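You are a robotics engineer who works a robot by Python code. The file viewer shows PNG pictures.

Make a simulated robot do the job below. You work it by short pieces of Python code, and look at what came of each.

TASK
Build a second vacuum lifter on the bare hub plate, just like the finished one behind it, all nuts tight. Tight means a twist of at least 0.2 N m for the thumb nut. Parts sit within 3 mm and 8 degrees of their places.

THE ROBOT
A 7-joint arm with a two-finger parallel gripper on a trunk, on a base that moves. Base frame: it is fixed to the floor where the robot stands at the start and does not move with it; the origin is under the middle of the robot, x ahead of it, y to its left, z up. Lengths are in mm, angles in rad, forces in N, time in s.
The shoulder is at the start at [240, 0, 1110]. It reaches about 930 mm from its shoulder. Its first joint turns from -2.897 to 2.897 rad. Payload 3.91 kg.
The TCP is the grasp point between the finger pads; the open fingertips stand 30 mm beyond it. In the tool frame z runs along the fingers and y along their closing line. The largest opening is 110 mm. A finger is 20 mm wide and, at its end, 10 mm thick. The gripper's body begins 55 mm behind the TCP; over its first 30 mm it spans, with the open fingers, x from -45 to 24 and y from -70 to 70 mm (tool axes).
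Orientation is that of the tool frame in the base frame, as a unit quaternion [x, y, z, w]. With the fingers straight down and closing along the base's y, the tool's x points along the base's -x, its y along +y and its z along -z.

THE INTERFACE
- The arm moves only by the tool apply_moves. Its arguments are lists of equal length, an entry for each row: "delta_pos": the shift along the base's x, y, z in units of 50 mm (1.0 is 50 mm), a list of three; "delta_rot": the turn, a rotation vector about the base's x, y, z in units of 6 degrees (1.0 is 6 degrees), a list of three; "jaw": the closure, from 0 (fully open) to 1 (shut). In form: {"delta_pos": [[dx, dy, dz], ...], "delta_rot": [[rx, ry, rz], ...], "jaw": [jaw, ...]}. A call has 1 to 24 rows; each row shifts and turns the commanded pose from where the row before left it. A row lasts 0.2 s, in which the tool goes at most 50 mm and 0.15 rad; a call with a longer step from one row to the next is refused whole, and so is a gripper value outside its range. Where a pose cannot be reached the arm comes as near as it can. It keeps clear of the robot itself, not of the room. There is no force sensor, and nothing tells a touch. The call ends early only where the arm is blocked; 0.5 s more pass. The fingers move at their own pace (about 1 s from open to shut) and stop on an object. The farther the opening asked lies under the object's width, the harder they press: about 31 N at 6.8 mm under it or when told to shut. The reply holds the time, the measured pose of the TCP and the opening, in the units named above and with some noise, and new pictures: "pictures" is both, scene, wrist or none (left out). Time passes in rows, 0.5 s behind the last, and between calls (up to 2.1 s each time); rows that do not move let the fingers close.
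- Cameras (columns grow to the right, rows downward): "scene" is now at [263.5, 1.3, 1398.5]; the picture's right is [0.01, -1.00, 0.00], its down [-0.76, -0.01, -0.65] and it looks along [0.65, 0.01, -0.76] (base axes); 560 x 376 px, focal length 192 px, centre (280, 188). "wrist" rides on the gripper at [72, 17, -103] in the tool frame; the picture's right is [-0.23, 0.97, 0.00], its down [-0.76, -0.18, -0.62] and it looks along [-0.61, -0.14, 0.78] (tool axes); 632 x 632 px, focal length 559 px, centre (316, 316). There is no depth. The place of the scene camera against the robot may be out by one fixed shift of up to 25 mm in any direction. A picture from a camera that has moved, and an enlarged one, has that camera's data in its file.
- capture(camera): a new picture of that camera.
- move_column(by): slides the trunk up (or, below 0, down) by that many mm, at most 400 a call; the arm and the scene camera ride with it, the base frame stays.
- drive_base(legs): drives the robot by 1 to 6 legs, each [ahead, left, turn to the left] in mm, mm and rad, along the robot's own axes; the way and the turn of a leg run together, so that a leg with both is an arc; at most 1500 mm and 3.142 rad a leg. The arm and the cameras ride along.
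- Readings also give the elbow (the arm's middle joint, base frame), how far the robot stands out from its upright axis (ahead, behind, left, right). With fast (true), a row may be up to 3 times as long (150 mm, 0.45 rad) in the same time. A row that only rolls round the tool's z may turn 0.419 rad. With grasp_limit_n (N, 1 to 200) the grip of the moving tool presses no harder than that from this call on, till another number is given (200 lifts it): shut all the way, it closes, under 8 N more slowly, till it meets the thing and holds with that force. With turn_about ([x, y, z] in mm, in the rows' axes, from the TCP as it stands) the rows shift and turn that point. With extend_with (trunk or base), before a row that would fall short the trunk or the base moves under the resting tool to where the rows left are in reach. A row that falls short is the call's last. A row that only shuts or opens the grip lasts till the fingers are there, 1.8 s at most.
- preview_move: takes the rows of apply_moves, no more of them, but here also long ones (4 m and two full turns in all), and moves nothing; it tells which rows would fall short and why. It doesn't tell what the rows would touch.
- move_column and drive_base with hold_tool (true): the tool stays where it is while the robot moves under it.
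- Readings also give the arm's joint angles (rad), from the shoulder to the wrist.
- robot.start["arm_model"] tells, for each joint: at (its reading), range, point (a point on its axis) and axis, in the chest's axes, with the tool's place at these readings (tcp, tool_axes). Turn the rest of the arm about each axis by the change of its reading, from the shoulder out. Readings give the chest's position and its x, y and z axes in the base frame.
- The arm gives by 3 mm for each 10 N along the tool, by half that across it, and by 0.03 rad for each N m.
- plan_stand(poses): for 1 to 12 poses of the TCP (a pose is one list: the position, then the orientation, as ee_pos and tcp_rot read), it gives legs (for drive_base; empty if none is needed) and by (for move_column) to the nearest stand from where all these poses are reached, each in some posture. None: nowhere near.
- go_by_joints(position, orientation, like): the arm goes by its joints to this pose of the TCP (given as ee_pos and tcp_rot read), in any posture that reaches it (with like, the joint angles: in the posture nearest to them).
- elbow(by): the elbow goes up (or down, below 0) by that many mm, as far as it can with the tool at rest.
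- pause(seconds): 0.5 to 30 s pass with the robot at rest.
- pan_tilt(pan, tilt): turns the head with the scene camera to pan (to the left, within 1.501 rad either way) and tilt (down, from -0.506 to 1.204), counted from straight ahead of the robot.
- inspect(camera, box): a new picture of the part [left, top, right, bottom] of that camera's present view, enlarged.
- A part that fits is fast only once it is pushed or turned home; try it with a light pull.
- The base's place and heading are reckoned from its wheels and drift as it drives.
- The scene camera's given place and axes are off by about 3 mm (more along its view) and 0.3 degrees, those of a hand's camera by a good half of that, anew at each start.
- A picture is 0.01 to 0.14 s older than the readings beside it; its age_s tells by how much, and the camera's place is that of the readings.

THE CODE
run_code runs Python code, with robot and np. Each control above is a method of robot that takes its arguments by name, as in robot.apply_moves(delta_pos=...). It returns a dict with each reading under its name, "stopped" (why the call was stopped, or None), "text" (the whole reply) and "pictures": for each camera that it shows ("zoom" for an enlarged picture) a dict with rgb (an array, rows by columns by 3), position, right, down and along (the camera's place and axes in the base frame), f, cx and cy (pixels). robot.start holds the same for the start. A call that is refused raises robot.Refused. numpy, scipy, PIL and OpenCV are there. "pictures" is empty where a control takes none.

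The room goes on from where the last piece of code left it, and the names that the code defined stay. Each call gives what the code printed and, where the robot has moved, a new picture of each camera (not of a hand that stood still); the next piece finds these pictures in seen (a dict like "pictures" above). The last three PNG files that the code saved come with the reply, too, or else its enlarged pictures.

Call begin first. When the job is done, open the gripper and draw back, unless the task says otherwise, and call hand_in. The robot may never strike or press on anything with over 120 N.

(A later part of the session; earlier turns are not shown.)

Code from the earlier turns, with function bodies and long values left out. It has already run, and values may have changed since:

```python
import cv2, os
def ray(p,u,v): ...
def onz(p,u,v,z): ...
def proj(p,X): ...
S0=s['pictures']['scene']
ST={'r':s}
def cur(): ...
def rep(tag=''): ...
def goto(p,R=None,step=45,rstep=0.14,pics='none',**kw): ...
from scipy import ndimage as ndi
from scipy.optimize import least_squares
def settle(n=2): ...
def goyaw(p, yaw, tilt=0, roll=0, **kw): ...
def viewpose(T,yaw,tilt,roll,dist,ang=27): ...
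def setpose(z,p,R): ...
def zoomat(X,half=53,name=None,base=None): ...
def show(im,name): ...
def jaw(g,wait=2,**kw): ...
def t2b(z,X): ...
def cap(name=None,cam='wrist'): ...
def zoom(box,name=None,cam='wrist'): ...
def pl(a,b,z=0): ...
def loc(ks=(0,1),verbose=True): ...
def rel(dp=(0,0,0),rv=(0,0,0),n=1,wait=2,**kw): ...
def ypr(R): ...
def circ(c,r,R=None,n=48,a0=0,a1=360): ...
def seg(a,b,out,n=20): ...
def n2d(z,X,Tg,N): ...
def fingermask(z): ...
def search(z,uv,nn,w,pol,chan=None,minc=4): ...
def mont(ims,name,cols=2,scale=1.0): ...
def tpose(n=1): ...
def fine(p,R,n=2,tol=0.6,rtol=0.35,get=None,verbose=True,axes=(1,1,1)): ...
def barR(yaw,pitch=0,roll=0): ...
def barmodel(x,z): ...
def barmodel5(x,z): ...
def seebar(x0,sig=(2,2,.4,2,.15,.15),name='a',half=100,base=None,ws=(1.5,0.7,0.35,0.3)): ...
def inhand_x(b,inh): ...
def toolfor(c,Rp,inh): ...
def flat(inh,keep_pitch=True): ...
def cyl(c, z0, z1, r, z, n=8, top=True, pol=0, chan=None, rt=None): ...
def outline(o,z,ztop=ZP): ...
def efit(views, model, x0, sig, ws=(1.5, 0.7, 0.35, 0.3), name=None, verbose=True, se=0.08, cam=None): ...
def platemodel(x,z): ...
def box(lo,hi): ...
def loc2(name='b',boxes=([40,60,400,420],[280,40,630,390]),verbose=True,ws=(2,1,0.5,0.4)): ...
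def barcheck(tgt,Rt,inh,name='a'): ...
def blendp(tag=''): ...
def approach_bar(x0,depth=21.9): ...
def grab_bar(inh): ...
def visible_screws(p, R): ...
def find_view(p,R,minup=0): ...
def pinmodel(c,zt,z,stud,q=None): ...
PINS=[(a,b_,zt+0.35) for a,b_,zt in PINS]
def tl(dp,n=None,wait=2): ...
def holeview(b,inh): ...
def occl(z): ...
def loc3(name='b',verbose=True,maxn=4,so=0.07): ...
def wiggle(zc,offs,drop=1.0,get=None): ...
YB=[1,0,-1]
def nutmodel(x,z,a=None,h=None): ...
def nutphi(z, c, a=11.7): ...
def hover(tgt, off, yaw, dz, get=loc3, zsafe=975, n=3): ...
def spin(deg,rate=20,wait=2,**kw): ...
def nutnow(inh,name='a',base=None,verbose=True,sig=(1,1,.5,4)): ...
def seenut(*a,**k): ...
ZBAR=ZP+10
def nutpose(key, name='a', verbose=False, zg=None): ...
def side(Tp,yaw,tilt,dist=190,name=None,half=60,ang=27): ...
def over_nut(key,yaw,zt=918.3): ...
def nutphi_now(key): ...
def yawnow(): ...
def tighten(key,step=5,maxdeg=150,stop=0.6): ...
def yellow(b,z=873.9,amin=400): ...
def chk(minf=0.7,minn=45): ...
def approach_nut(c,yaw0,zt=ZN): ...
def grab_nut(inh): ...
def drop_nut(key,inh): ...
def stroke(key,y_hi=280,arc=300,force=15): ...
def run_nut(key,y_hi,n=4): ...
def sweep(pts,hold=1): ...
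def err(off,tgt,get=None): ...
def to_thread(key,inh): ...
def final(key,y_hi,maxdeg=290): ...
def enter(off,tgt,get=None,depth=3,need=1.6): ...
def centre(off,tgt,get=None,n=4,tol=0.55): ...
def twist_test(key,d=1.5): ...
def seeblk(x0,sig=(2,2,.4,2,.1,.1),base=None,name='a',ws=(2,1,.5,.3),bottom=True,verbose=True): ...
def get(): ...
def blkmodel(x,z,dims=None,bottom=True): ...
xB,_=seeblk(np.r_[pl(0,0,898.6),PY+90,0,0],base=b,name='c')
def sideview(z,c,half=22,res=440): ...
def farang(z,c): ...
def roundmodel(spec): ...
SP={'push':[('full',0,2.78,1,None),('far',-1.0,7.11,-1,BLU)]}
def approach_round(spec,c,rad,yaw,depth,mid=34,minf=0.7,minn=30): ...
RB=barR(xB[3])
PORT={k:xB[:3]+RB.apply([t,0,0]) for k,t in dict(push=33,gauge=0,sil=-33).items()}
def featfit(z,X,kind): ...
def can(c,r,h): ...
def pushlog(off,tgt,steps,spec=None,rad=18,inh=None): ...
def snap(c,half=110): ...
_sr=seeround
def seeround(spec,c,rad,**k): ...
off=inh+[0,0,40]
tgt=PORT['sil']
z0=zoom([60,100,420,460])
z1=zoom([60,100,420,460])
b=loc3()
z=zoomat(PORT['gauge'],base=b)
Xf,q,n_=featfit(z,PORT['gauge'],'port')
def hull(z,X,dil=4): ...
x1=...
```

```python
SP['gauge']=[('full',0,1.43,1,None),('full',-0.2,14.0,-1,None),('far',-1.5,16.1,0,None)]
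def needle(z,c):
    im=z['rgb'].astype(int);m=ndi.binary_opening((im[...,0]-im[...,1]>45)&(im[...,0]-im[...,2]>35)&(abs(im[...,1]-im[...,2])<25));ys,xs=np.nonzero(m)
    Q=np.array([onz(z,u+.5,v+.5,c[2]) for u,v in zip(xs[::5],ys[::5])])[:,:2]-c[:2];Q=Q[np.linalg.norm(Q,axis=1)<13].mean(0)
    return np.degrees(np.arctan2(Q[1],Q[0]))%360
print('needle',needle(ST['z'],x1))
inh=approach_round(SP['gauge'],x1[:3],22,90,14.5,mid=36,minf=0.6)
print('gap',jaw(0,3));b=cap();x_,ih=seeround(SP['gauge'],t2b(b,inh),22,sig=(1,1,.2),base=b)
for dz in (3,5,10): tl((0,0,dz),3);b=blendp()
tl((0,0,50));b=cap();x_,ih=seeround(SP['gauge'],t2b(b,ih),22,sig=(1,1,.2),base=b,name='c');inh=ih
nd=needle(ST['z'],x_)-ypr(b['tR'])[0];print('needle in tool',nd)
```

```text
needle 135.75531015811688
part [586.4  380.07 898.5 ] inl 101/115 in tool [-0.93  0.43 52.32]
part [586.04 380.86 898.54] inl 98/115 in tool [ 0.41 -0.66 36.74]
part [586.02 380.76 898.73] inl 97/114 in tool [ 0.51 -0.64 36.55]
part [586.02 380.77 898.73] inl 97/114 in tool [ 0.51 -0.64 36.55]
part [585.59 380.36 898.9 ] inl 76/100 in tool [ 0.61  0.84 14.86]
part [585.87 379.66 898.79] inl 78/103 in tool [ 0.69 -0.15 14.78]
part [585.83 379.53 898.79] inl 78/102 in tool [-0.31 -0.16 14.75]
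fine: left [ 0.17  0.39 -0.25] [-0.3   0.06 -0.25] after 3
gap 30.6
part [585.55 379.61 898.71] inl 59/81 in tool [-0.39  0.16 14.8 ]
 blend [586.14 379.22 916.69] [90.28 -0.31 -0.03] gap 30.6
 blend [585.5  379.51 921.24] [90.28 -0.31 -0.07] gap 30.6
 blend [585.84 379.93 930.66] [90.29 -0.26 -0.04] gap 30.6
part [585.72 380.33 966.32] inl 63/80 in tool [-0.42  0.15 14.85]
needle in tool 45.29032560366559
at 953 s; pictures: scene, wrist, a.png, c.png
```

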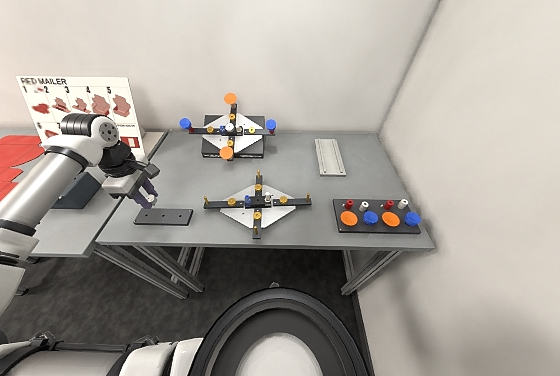

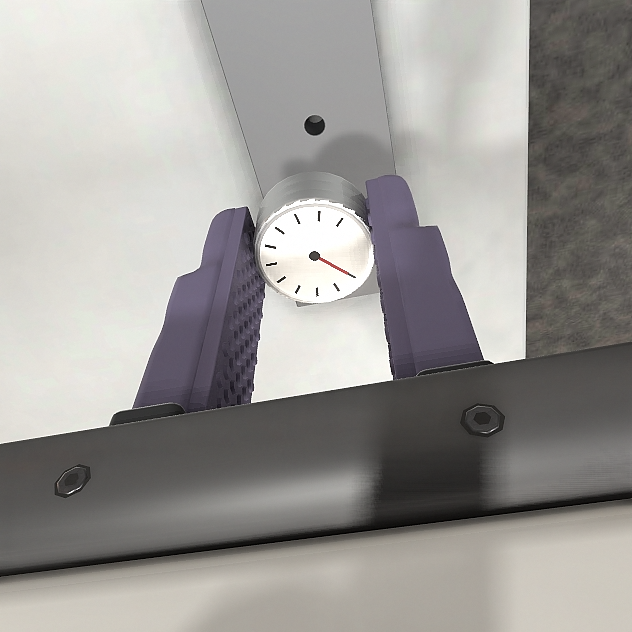

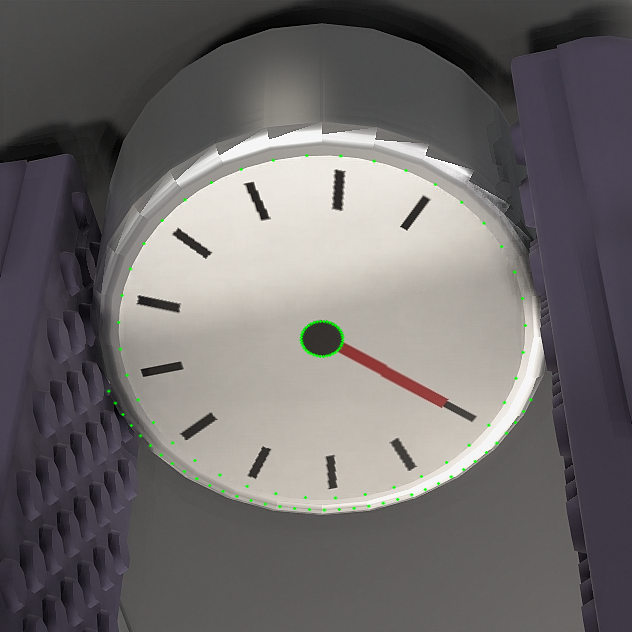

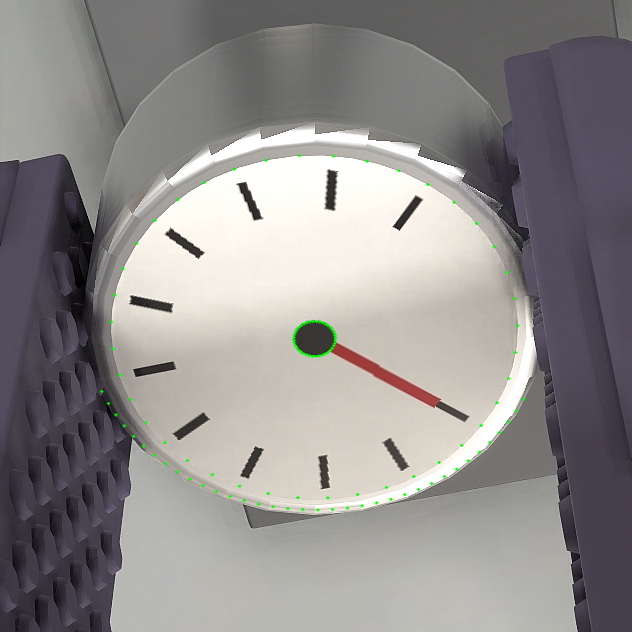

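```python
dn=b['tR'].inv().apply([0,0,-1]);off=inh+dn*32.5;print(off);tgt=PORT['gauge'];ST['held']=[can(inh,16.5,18)]
b=hover(tgt,off,93.6,4,zsafe=1005);centre(off,tgt)
ok=enter(off,tgt);print(ok)
```

```text
[-0.26  0.2  47.35]
loc3 ['screw', 's6', 's7', 's8'] [0.13, 0.08, 0.09, 0.18] [638.76  80.74 964.45] [93.51  0.14 -0.25] corr [0.3  0.63 0.21]
loc3 ['screw', 's6', 's7'] [0.12, 0.11, 0.03] [638.93  78.26 950.33] [93.46  0.05 -0.26] corr [0.43 0.52 0.28]
loc3 ['screw', 's6', 's7'] [0.11, 0.1, 0.01] [637.96  78.38 950.33] [93.5   0.06 -0.25] corr [0.32 0.89 0.45]
fine: left [ 0.34  0.05 -0.24] [0.04 0.25 0.1 ] after 2
point err [-0.13 -0.09  4.24]
err [-0.13 -0.09  4.24] tool [637.96  78.38 950.33] [93.5   0.06 -0.25] n 3
err [-0.13 -0.09  4.24] tool [637.96  78.38 950.33] [93.5   0.06 -0.25] n 3
rej s7 0.7777777777777778 18
err [ 0.03  0.49 -2.5 ] tool [638.12  78.94 943.58] [93.5   0.04 -0.25] n 2
True
at 959 s; pictures: scene, wrist, b.png
```

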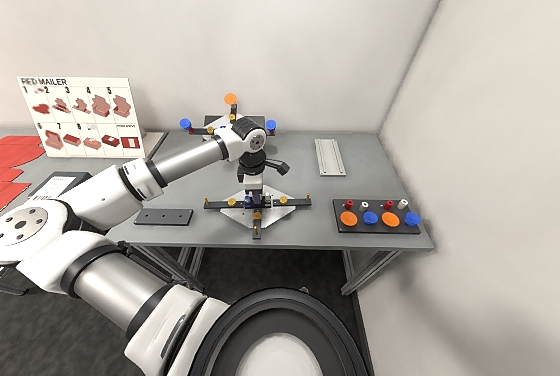

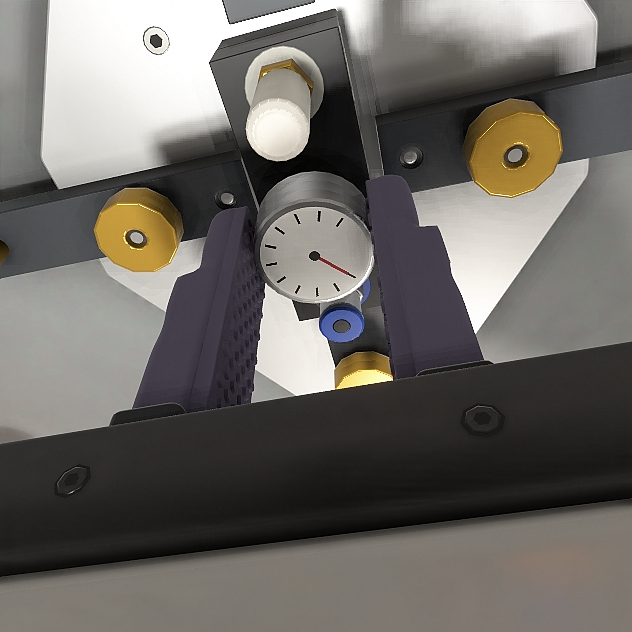

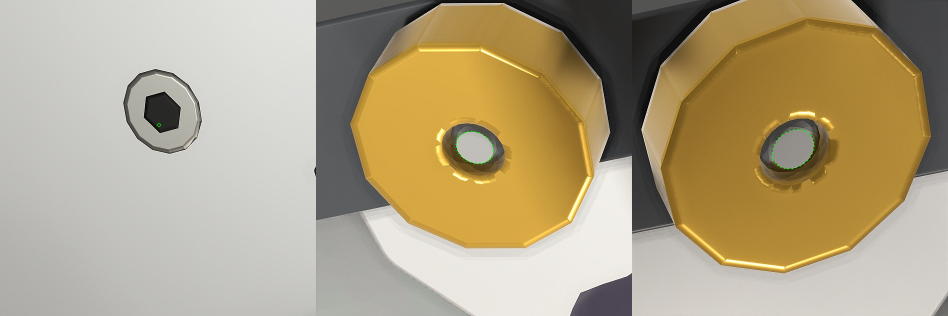

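```python
pushlog(off,tgt,[-3,-3,-3,-3],SP['gauge'],22,inh)
z0=zoom([130,0,490,360])
tl((0,0,6),3);e=err(off,tgt);tl((0,0,2),2);e=err(off,tgt);z1=zoom([130,0,490,360])
mont([z0,z1],'a')
```

```text
cmd -3 err [-0.01  0.58 -5.76] n 3 [93.51  0.04 -0.2 ] gap 30.6 in hand [ 0.05  0.01 -0.14] (66)
cmd -6 err [-0.05  0.61 -8.26] n 3 [93.49  0.06 -0.23] gap 30.6 in hand [ 0.05  0.01 -0.15] (66)
cmd -9 err [-0.19  0.28 -8.11] n 3 [93.48  0.04 -0.23] gap 30.6 in hand [ 0.07  0.01 -0.17] (66)
cmd -12 err [-0.19  0.28 -8.1 ] n 3 [93.49 -0.03 -0.28] gap 30.6 in hand [ 0.09  0.01 -0.21] (66)
err [-0.25  0.4  -8.03] tool [637.88  78.83 938.06] [93.49  0.01 -0.2 ] n 3
err [-0.27  0.49 -7.23] tool [637.81  78.97 938.86] [93.48  0.08 -0.25] n 3
at 964 s; pictures: scene, wrist, a.png
```

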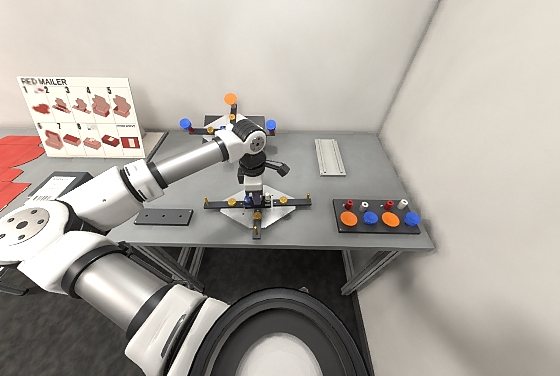

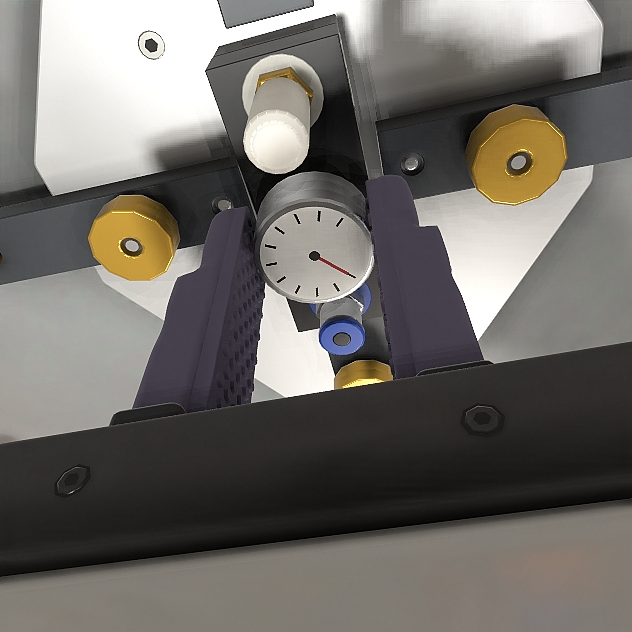

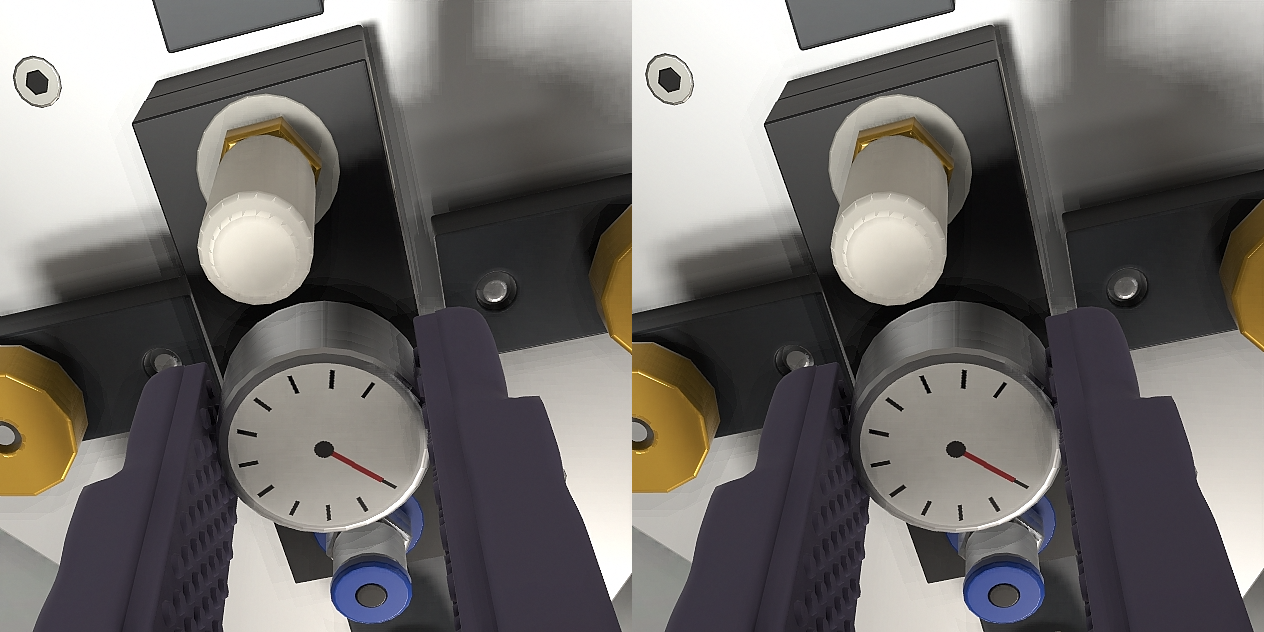

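```python
tl((0,0,-6),3);e=err(off,tgt);tl((0,0,3),1);print(jaw(46,3));tl((0,0,55));ST['held']=[]
ST['world'].append(np.array(can(PORT['gauge'],16.3,25)));ST['world'].append(xB[:3]+RB.apply(box([-44,-17,-24],[44,17,0])))
jaw(110,0)
BS={'right':pl(0,-165,923.6),'far':pl(113,0,923.6),'left':pl(0,165,923.6),'near':pl(-113,0,923.6)}
BV={k:[] for k in BS}
def brassview(k,yaw):
    p=viewpose(BS[k],yaw,0,0,175,22);q_,_=cur();goyaw(np.r_[p[:2],max(p[2],985)],yaw);settle(3)
    b=loc3(name=None);z=zoomat(BS[k]-[0,0,10],base=b);setpose(z,b['tp'],b['tR']);BV[k].append(z);return z
brassview('right',94);brassview('right',150)
mont(BV['right'],'a')
```

```text
rej s6 0.8125 16
rej s7 0.7647058823529411 17
err [-0.03  0.59 -8.15] tool [638.2   78.92 937.94] [93.4  -0.11 -0.09] n 1
45.4
loc3 ['screw', 's9'] [0.11, 0.11] [644.59 -79.74 985.19] [94.4   0.15 -0.03] corr [ 0.16  0.07 -0.41]
loc3 ['s9'] [0.01] [640.92 -85.31 984.44] [149.53   0.05  -0.07] corr [0.24 0.24 0.1 ]
at 974 s; pictures: scene, wrist, a.png
```

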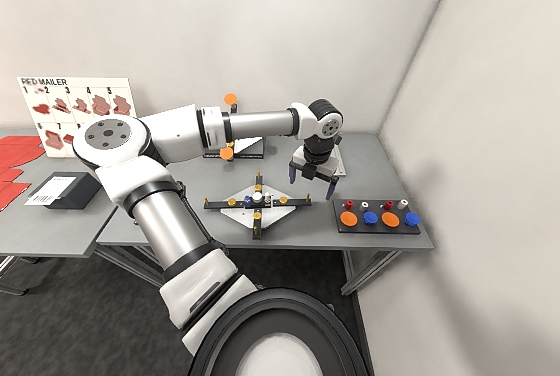

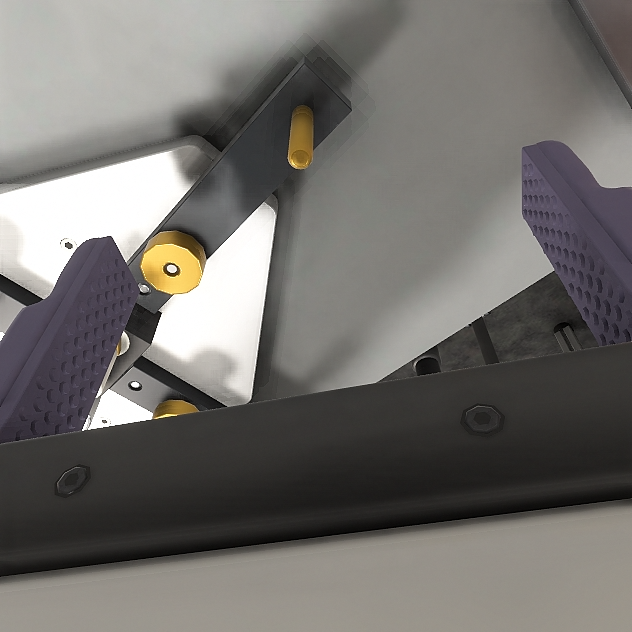

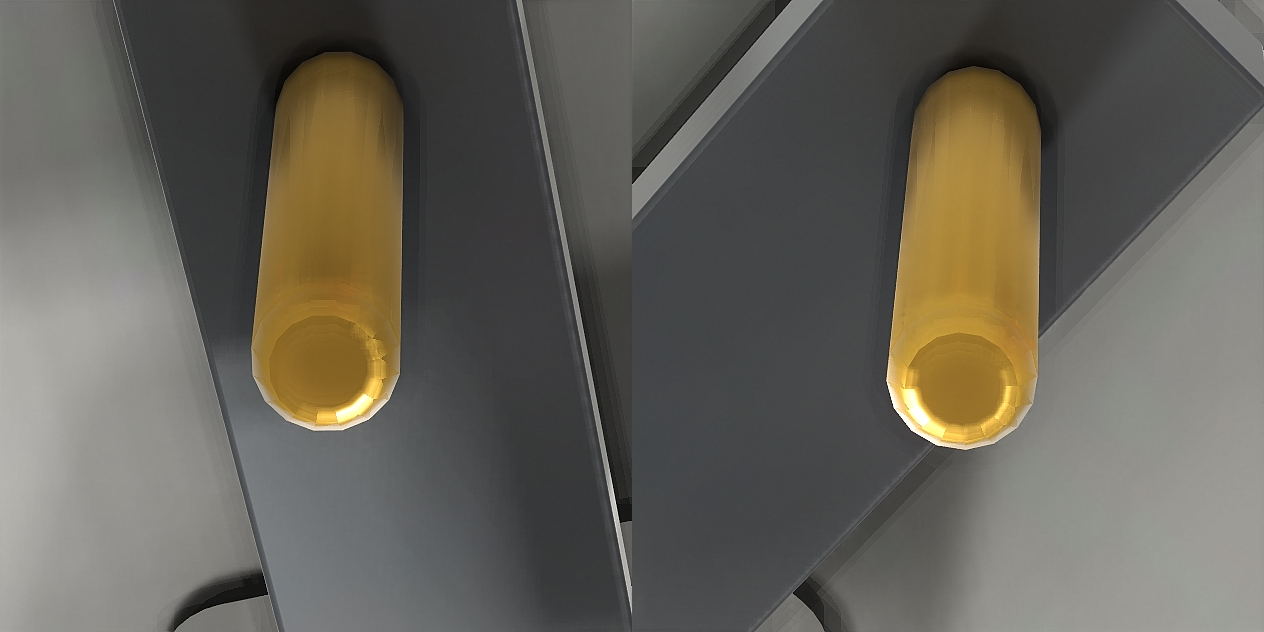

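```python
def brassmodel(x,z,r=None,zs=None,base=True):
    r=x[2] if r is None else r;zs=x[3] if zs is None else zs;c=np.array([x[0],x[1],0]);a=farang(z,z['c0'])
    m=cyl(c,ZBAR+3,zs-1,r,z,24,top=False,pol=-1,chan=YB)+[(circ(c+[0,0,zs],r,None,24,a-70,a+75),0,None)]
    if base: m.append((circ(c+[0,0,ZBAR],r,None,24,a+110,a+255),-1,YB))
    return m
ims=[]
for z in BV['right']:
    z['c0']=BS['right'];x=efit([z],brassmodel,[*BS['right'][:2],4,922],[3,3,.5,2],ws=(3,1.5,.6,.3));ims+=ST['ims']
brassview('far',184);brassview('far',140);brassview('left',274);brassview('left',230)
goyaw([600,150,1000],120);brassview('near',50);brassview('near',4)
RES={}
for k in BS:
    RES[k]=[]
    for z in BV[k]:
        z['c0']=BS[k];x=efit([z],brassmodel,[*BS[k][:2],4,922.3],[3,3,.5,2],ws=(3,1.5,.6,.3));RES[k].append(x)
        if k!='right': ims+=ST['ims']
mont(ims,'a',cols=4,scale=0.5)
```

```text
fit [648.03 -85.93   3.98 921.32] n 96 inl 95 med 0.016
fit [647.89 -85.87   3.98 921.26] n 96 inl 94 med 0.012
loc3 ['screw', 's6', 's8', 's9'] [0.02, 0.16, 0.03, 0.08] [742.63  83.85 984.75] [-175.63    0.25   -0.04] corr [-0.37  0.6   0.23]
loc3 ['screw', 's6'] [0.03, 0.05] [743.27  89.75 986.34] [140.11  -0.19   0.01] corr [0.   0.41 0.29]
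loc3 ['screw', 's8'] [0.06, 0.05] [629.54 236.65 984.49] [-86.49   0.12   0.31] corr [ 0.11 -0.04 -0.22]
loc3 ['screw', 's8'] [0.12, 0.12] [624.67 237.05 984.74] [-129.9    -0.05   -0.1 ] corr [-0.07 -0.39 -0.17]
loc3 ['screw', 's7'] [0.14, 0.13] [527.48  78.97 984.39] [50.02 -0.15  0.16] corr [ 0.03 -0.1  -0.13]
loc3 ['screw', 's7', 's8', 's9'] [0.02, 0.17, 0.08, 0.07] [531.23  75.73 984.33] [ 4.38 -0.1   0.11] corr [ 0.65 -0.11 -0.41]
fit [648.03 -85.92   3.98 921.32] n 96 inl 95 med 0.016
fit [647.89 -85.87   3.98 921.26] n 96 inl 94 med 0.012
fit [750.81  85.84   3.97 921.26] n 96 inl 94 med 0.013
fit [750.97  85.99   3.98 921.28] n 96 inl 93 med 0.013
fit [627.24 244.23   3.96 921.82] n 96 inl 96 med 0.013
fit [627.3  244.12   3.96 920.94] n 96 inl 85 med 0.016
fit [524.69  73.11   3.97 921.41] n 96 inl 90 med 0.019
fit [524.52  73.07   3.95 921.67] n 96 inl 90 med 0.015
at 994 s; pictures: scene, wrist, a.png
```

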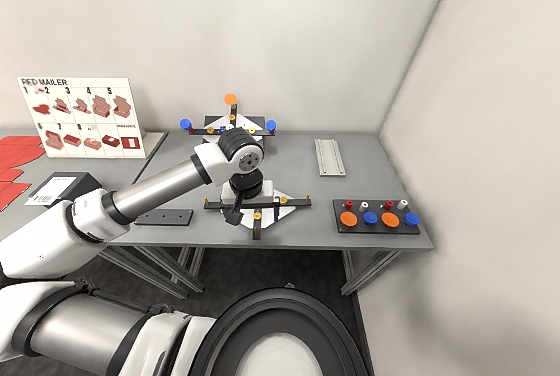

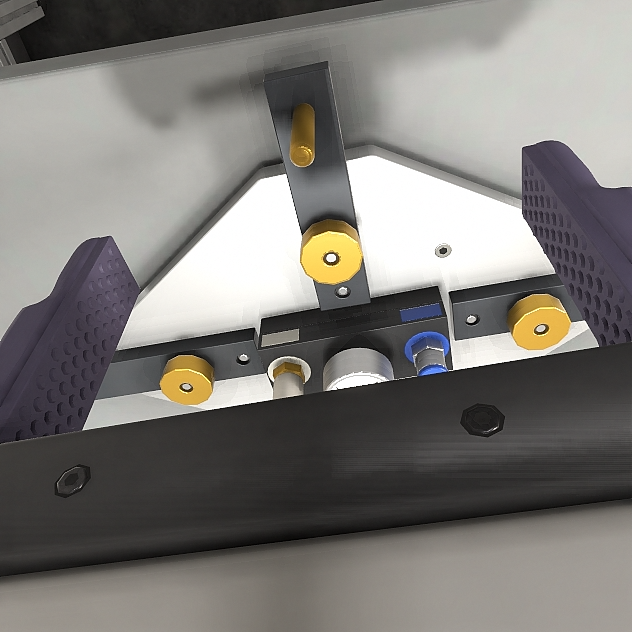

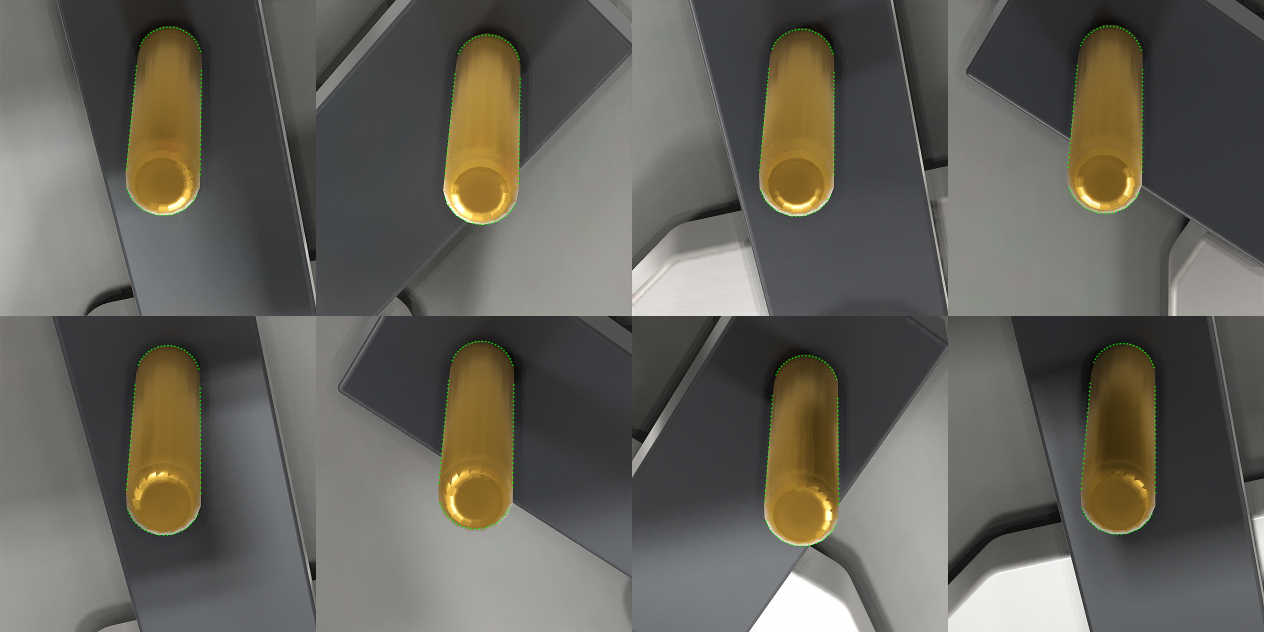

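```python
BS={k:np.r_[np.mean([x[:2] for x in RES[k]],0),922.8] for k in RES};print(BS)
# scene camera shift from known points
obs=[((323.5,186.5),[727.3,-156.62,870]),((345,188),[721.46,-234.05,870]),((364,178.5),[771.61,-316.38,870]),((348,218),[575.47,-206.56,895.6]),((159,212),[586.2,380.9,898])]
o=least_squares(lambda d:np.concatenate([proj(S0,np.array(X)-d)-uv for uv,X in obs]),np.zeros(3));print(o.x,o.fun)
S1=dict(S0);S1['position']=np.array(S0['position'])+o.x
print('floor/wall',onz(S1,357,298,0),onz(S1,372,374,0),'corner',ray(S1,378,131),ray(S1,440,0))
goyaw([600,-60,1010],0);goyaw([631.5,-221.4,1000],0);jaw(32,0);goto([631.5,-221.4,958]);settle(3)
RED=[1,-1,0]
x1,ih=seeround(lambda x:[('full',-0.4,x[3],1,None),('far',-0.4,x[4],0,None),('side',(-26,-3),x[4],0,None),('near',x[5],x[4],0,None)],[631.5,-221.4,904.9],24,sig=(2,2,.01),extra=(4.4,9.8,-29),esig=(.5,.5,2),ws=(2,1,.5,.3),dzc=-12)
z=zoom([335,270,425,376],cam='scene');show(z['rgb'],'b')
```

```text
{'right': array([647.96, -85.9 , 922.8 ]), 'far': array([750.89,  85.92, 922.8 ]), 'left': array([627.27, 244.17, 922.8 ]), 'near': array([524.6 ,  73.09, 922.8 ])}
[-1.44 -3.37  6.94] [ 0.13 -0.26 -0.02 -0.33 -0.17 -0.55 -0.09  0.31  0.14  0.64]
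floor/wall [ 529.02 -496.36    0.  ] [ 175.36 -488.57    0.  ] corner (array([ 262.06,   -2.07, 1405.44]), array([ 0.76, -0.43, -0.49])) (array([ 262.06,   -2.07, 1405.44]), array([ 0.86, -0.5 , -0.08]))
part [ 630.6  -222.43  904.9     4.36    9.95  -29.84] inl 136/140 in tool [-0.53 -1.03 53.33]
at 999 s; pictures: scene, wrist, a.png, b.png
```

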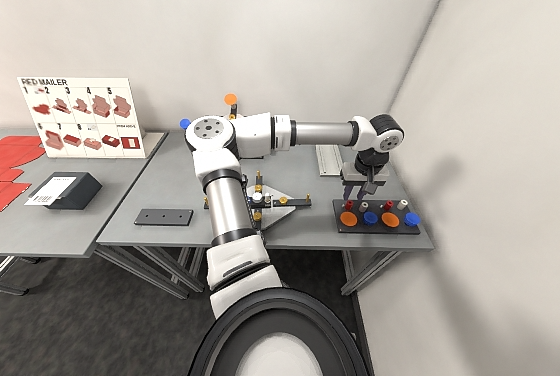

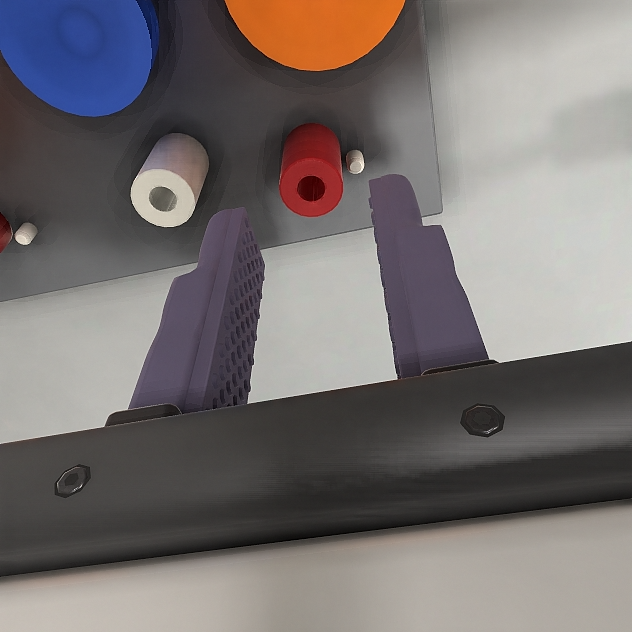

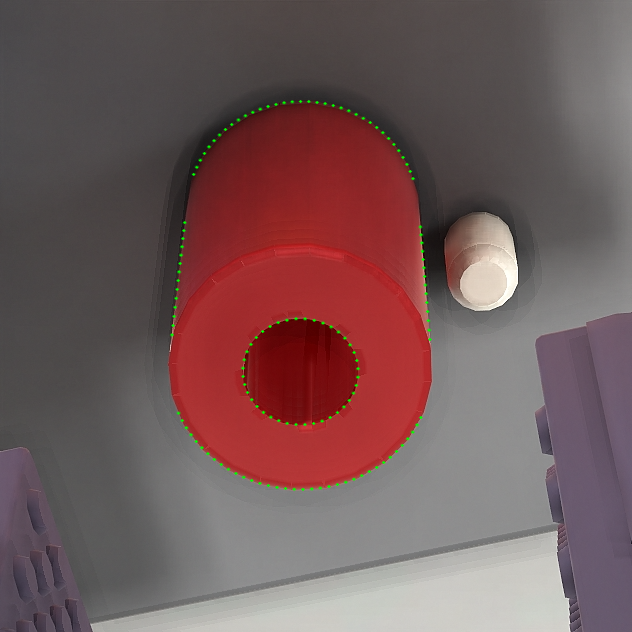

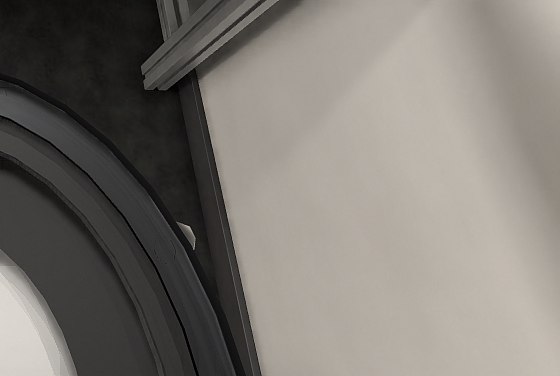

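```python
SP['spacer']=[('full',-0.4,4.36,1,None),('far',-0.4,9.95,0,None),('side',(-26,-3),9.95,0,None),('near',-29.7,9.95,0,None)]
def seeround(spec,c,rad,**k):
    if spec is SP['sil'] or spec is SP['spacer']: k['dzc']=-12
    return _sr(spec,c,rad,**k)
_ff2=featfit
def featfit(z,X,kind):
    if kind=='base':
        z['c0']=X
        def model(x,z):
            c=np.array([x[0],x[1],0]);a=farang(z,X)
            return cyl(c,ZBAR+1,ZBAR+22,3.97,z,24,top=False,pol=-1,chan=YB)+[(circ(c+[0,0,ZBAR],3.97,None,24,a+110,a+255),-1,YB)]
        x=efit([z],model,X[:2],[1.5,1.5],ws=(1.5,0.7,0.3,0.25),verbose=False,se=0.08)
        return np.array([x[0],x[1],X[2]]),ST['inl']/max(1,ST['npts']),ST['npts']
    return _ff2(z,X,kind)
STIPS={'s%d'%i:(pl(*PINS[i]),'stip') for i in (6,7,8,9)}
YAWS=dict(right=94,far=184,left=274,near=4)
def pick_round(kind,c,rad,yaw,depth,r,h,mid=34,minf=0.6,lift=60,minn=30):
    inh=approach_round(SP[kind],c,rad,yaw,depth,mid=mid,minf=minf,minn=minn);print('before',inh)
    print('gap',jaw(0,3))
    tl((0,0,3),3);tl((0,0,12),3);b=cap();x_,ih=seeround(SP[kind],t2b(b,inh),rad,sig=(1,.5,.2),base=b,name='c')
    ST['dn']=b['tR'].inv().apply([0,0,-1]);tl((0,0,lift));ST['held']=[can(ih,r,h)]
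    return ih
inh=pick_round('spacer',x1[:3],24,0,14,10.3,30)
key='right';ST['feat']={'b':(np.r_[BS[key][:2],ZBAR],'base'),**STIPS}
off=inh+ST['dn']*30;tgt=BS[key]
b=hover(tgt,off,YAWS[key],4,zsafe=1000);centre(off,tgt)
```

```text
part [ 630.56 -222.42  904.93] inl 139/140 in tool [-0.49 -1.01 53.3 ]
part [ 630.9  -222.65  904.98] inl 139/140 in tool [-0.4   0.39 34.59]
part [ 630.8  -222.63  905.18] inl 139/140 in tool [-0.31  0.42 34.4 ]
part [ 630.8  -222.63  905.18] inl 139/140 in tool [-0.31  0.42 34.4 ]
part [ 630.44 -221.86  904.85] inl 130/140 in tool [ 0.28  0.2  14.4 ]
fine: left [-0.28  0.21 -0.4 ] [-0.04 -0.02 -0.06] after 1
before [ 0.28  0.2  14.4 ]
gap 18.8
part [ 630.28 -222.12  921.07] inl 102/103 in tool [ 0.38  0.25 14.23]
loc3 ['b'] [0.03] [648.73 -84.93 986.03] [93.94  0.03  0.12] corr [0.6  0.79 0.32]
loc3 ['screw', 'b'] [0.03, 0.04] [648.63 -85.06 970.86] [93.91  0.06  0.15] corr [ 0.53  0.36 -0.14]
fine: left [-0.45 -0.48  0.16] [ 0.07 -0.14  0.09] after 1
point err [0.34 0.42 3.84]
err [0.36 0.52 3.77] tool [648.65 -84.96 970.8 ] [93.91  0.07  0.15] n 2
at 1011 s; pictures: scene, wrist, a.png, c.png, b.png
```

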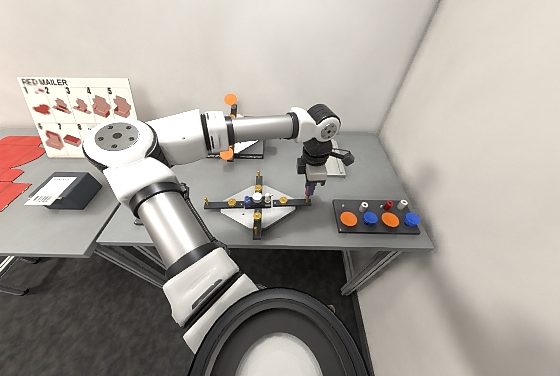

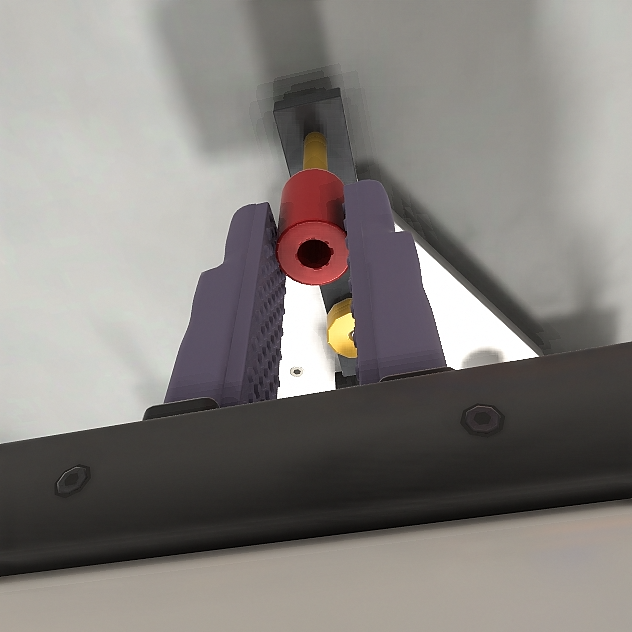

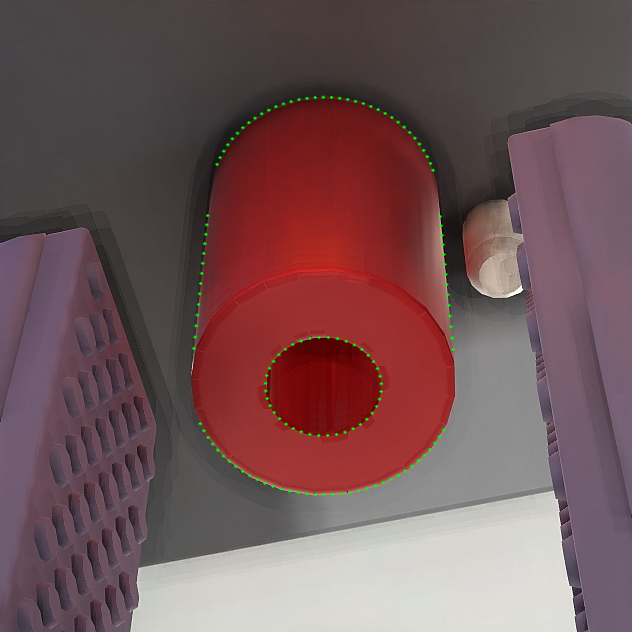

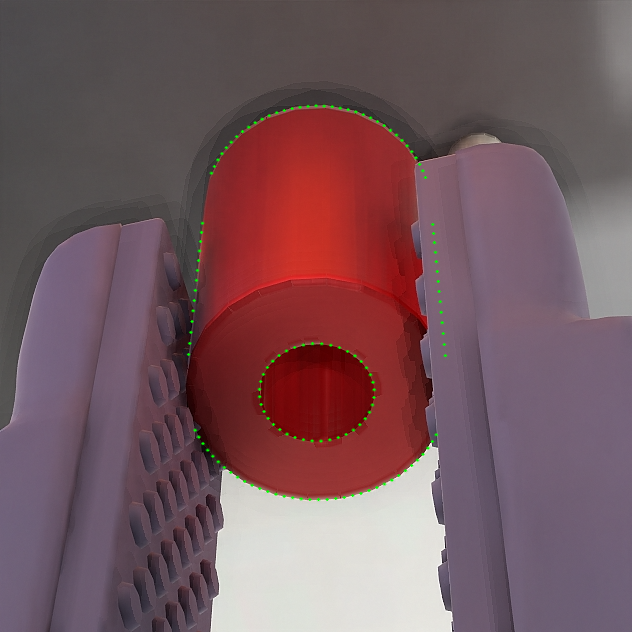

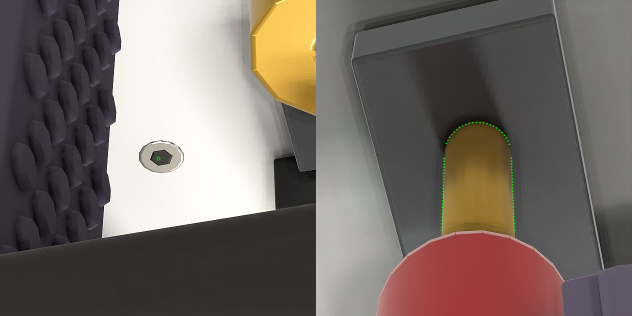

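```python
ok=enter(off,tgt);print(ok)
b=cap();x_,ih=seeround(SP['spacer'],t2b(b,inh),24,sig=(1,.5,.5),base=b)
```

```text
err [0.33 0.3  3.92] tool [648.61 -85.19 970.95] [93.92  0.05  0.14] n 2
err [0.64 0.57 1.2 ] tool [648.85 -84.93 968.22] [93.9   0.04  0.04] n 2
sweep
err [ 0.2  -0.58 -2.76] tool [648.56 -86.   964.26] [93.85  0.13  0.24] n 1
True
part [647.87 -86.28 949.97] inl 75/103 in tool [ 0.3   0.26 14.3 ]
at 1017 s; pictures: scene, wrist, a.png
```

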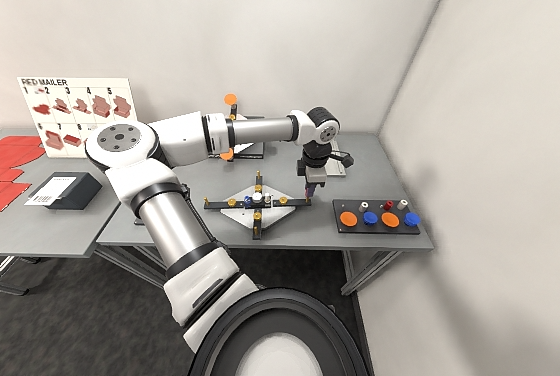

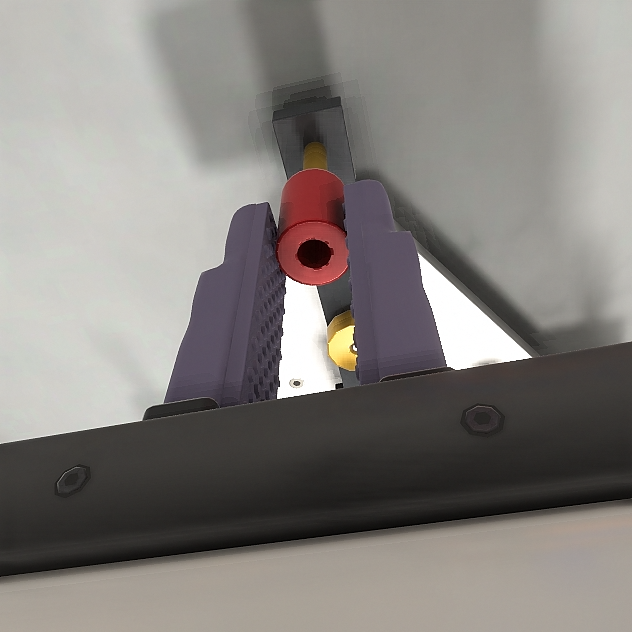

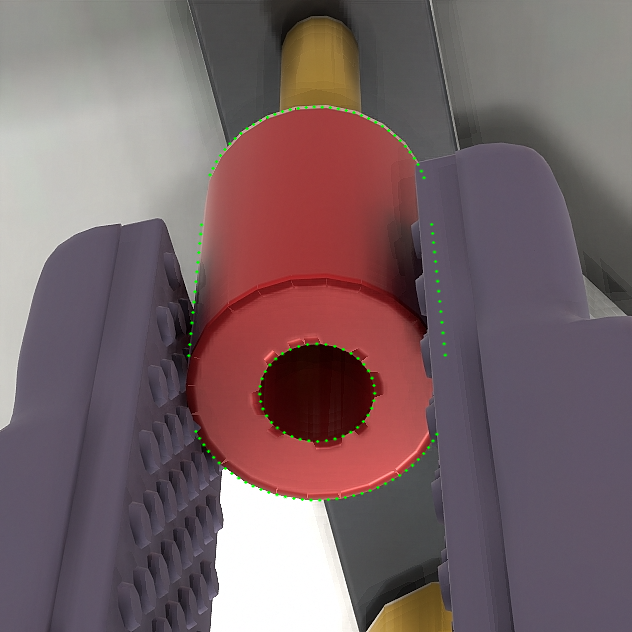

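```python
import inspect as _i
print(rep() if True else '')
print(err(off,tgt), ST['held'], inh, off, tgt)
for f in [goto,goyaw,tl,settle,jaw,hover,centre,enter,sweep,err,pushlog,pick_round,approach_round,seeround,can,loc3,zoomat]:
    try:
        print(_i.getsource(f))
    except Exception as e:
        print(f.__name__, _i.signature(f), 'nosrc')
print(SP)
```

```text
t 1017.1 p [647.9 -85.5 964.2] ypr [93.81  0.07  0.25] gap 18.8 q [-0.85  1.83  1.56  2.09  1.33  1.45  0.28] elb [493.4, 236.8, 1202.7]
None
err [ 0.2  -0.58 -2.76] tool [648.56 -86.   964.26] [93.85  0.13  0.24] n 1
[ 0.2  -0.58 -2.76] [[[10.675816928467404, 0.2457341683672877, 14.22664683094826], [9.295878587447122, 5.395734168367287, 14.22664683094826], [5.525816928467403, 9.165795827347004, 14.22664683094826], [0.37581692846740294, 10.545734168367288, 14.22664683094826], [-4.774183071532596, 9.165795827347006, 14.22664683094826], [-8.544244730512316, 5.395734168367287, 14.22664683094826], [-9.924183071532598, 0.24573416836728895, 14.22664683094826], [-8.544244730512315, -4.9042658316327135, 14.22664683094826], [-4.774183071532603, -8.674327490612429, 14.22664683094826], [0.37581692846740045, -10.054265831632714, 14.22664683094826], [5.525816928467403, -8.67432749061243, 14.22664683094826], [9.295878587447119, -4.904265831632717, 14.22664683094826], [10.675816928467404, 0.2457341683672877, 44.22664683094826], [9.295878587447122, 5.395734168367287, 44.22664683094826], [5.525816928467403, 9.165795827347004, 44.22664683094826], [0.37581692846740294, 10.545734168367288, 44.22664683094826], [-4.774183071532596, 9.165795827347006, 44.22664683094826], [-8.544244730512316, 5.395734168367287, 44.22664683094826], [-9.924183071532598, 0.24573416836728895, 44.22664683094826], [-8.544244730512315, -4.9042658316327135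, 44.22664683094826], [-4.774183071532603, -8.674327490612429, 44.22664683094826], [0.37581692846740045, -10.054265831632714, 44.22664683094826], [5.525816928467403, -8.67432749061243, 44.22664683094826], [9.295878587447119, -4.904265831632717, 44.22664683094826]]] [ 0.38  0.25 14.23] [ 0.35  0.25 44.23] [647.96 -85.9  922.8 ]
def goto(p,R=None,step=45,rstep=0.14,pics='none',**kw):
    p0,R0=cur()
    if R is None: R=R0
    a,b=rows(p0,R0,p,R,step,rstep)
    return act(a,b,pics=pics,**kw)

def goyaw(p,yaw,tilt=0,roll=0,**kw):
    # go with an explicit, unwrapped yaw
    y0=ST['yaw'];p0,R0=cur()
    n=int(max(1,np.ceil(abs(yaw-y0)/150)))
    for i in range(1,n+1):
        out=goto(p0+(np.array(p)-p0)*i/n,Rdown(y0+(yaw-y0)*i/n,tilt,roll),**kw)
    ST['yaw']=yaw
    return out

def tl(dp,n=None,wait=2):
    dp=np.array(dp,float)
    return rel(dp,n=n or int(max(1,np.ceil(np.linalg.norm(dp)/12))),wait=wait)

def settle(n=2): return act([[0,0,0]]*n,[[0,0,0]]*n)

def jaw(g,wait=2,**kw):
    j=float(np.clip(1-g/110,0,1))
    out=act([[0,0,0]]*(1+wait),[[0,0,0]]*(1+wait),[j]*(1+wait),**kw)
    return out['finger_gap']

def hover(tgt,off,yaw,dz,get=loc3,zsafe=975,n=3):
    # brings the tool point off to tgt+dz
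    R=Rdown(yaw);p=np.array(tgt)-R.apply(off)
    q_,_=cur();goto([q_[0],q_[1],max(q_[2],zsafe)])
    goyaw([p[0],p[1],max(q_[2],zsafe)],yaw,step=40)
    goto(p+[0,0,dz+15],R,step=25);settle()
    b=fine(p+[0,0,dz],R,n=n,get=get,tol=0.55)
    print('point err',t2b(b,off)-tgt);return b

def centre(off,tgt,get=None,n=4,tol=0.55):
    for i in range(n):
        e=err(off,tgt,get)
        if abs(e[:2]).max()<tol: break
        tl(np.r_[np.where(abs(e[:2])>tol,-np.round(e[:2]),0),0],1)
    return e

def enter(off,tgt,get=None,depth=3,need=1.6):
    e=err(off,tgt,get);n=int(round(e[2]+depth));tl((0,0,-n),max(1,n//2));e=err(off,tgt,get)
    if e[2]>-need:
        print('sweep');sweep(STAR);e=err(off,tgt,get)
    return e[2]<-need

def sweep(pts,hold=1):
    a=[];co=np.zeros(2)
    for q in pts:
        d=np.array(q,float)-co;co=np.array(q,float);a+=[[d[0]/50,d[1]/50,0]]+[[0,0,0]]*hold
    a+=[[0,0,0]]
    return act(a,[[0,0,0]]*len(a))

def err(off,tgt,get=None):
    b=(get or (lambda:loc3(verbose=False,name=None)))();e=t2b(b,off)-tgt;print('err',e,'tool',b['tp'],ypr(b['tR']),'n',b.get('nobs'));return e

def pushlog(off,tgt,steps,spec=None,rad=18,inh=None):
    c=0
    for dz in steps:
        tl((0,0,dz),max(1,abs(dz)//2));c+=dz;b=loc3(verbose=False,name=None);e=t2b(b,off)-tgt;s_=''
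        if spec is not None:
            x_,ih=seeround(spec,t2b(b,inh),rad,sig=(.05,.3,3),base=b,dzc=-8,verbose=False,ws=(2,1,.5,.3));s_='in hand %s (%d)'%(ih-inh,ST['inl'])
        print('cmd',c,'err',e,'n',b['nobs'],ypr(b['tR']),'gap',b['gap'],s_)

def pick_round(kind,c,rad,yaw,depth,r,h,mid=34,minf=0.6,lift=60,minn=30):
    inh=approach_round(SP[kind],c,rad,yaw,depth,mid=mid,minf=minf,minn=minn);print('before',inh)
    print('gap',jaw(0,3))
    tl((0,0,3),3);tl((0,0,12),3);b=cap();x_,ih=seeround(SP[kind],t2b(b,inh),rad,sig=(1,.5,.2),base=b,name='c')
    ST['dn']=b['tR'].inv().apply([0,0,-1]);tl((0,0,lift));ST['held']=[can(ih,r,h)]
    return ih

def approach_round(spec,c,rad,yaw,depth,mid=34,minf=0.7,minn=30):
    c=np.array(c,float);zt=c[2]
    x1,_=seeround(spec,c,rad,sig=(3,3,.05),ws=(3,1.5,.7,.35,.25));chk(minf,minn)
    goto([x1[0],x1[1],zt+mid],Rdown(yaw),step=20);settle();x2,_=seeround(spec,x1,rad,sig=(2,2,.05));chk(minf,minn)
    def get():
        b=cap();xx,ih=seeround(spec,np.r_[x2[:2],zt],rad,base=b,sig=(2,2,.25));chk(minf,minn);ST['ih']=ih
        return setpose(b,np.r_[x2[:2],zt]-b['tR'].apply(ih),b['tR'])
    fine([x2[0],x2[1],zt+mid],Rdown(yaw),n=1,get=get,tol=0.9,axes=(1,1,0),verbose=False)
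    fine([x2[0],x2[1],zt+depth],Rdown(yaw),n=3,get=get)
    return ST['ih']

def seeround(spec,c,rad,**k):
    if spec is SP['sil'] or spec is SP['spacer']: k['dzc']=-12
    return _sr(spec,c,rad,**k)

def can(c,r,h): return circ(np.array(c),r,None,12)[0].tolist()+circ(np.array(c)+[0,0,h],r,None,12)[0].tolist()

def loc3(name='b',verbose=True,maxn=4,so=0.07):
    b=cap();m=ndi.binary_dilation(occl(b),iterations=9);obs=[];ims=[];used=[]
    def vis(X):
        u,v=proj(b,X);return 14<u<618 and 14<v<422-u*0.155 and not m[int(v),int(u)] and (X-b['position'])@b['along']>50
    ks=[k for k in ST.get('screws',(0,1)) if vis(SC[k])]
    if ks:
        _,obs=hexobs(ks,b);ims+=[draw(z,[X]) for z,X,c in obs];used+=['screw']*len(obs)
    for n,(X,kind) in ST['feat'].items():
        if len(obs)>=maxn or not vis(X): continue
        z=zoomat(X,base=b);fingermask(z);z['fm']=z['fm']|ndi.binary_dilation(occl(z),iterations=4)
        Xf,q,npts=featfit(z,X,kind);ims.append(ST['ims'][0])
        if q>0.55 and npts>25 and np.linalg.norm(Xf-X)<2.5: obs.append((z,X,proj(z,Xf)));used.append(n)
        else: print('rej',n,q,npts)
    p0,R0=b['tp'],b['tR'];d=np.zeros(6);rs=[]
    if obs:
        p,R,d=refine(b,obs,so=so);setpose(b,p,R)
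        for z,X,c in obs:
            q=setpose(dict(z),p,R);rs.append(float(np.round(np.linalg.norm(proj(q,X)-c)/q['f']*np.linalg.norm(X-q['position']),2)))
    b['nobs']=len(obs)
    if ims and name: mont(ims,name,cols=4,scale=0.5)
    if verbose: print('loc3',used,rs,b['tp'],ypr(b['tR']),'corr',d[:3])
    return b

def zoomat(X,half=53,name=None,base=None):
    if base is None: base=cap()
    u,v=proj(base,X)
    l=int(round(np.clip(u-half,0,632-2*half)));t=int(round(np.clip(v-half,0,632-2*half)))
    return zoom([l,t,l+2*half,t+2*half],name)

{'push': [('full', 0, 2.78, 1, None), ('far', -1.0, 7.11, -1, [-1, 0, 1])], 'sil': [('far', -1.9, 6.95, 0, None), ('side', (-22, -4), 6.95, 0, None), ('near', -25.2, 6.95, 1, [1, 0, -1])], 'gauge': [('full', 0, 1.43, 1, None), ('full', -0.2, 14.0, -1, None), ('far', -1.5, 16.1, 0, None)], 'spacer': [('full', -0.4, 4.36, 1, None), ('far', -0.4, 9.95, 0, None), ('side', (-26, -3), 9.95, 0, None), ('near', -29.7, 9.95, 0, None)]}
at 1017 s; pictures: 2523_zoom.png
```

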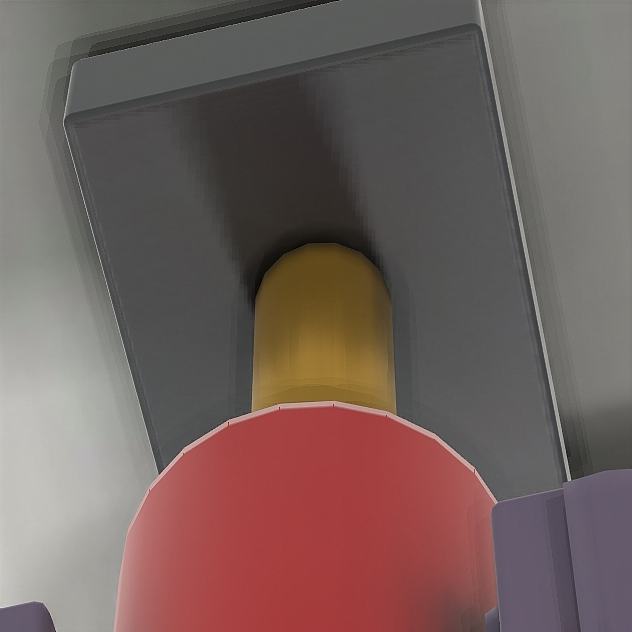

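```python
pushlog(off,tgt,[-4,-6,-8,-8,-6])
```

```text
cmd -4 err [-0.33 -0.61 -7.04] n 0 [93.85  0.19  0.23] gap 18.8 
cmd -10 err [  0.05  -0.96 -13.07] n 0 [93.79  0.18  0.34] gap 18.8 
cmd -18 err [  0.2   -0.91 -21.45] n 0 [93.84  0.14  0.22] gap 18.8 
cmd -26 err [  0.72  -0.64 -29.6 ] n 0 [93.81  0.14  0.32] gap 18.8 
cmd -32 err [  0.08  -0.7  -34.99] n 0 [93.87  0.07  0.22] gap 18.8
at 1023 s; pictures: scene, wrist
```

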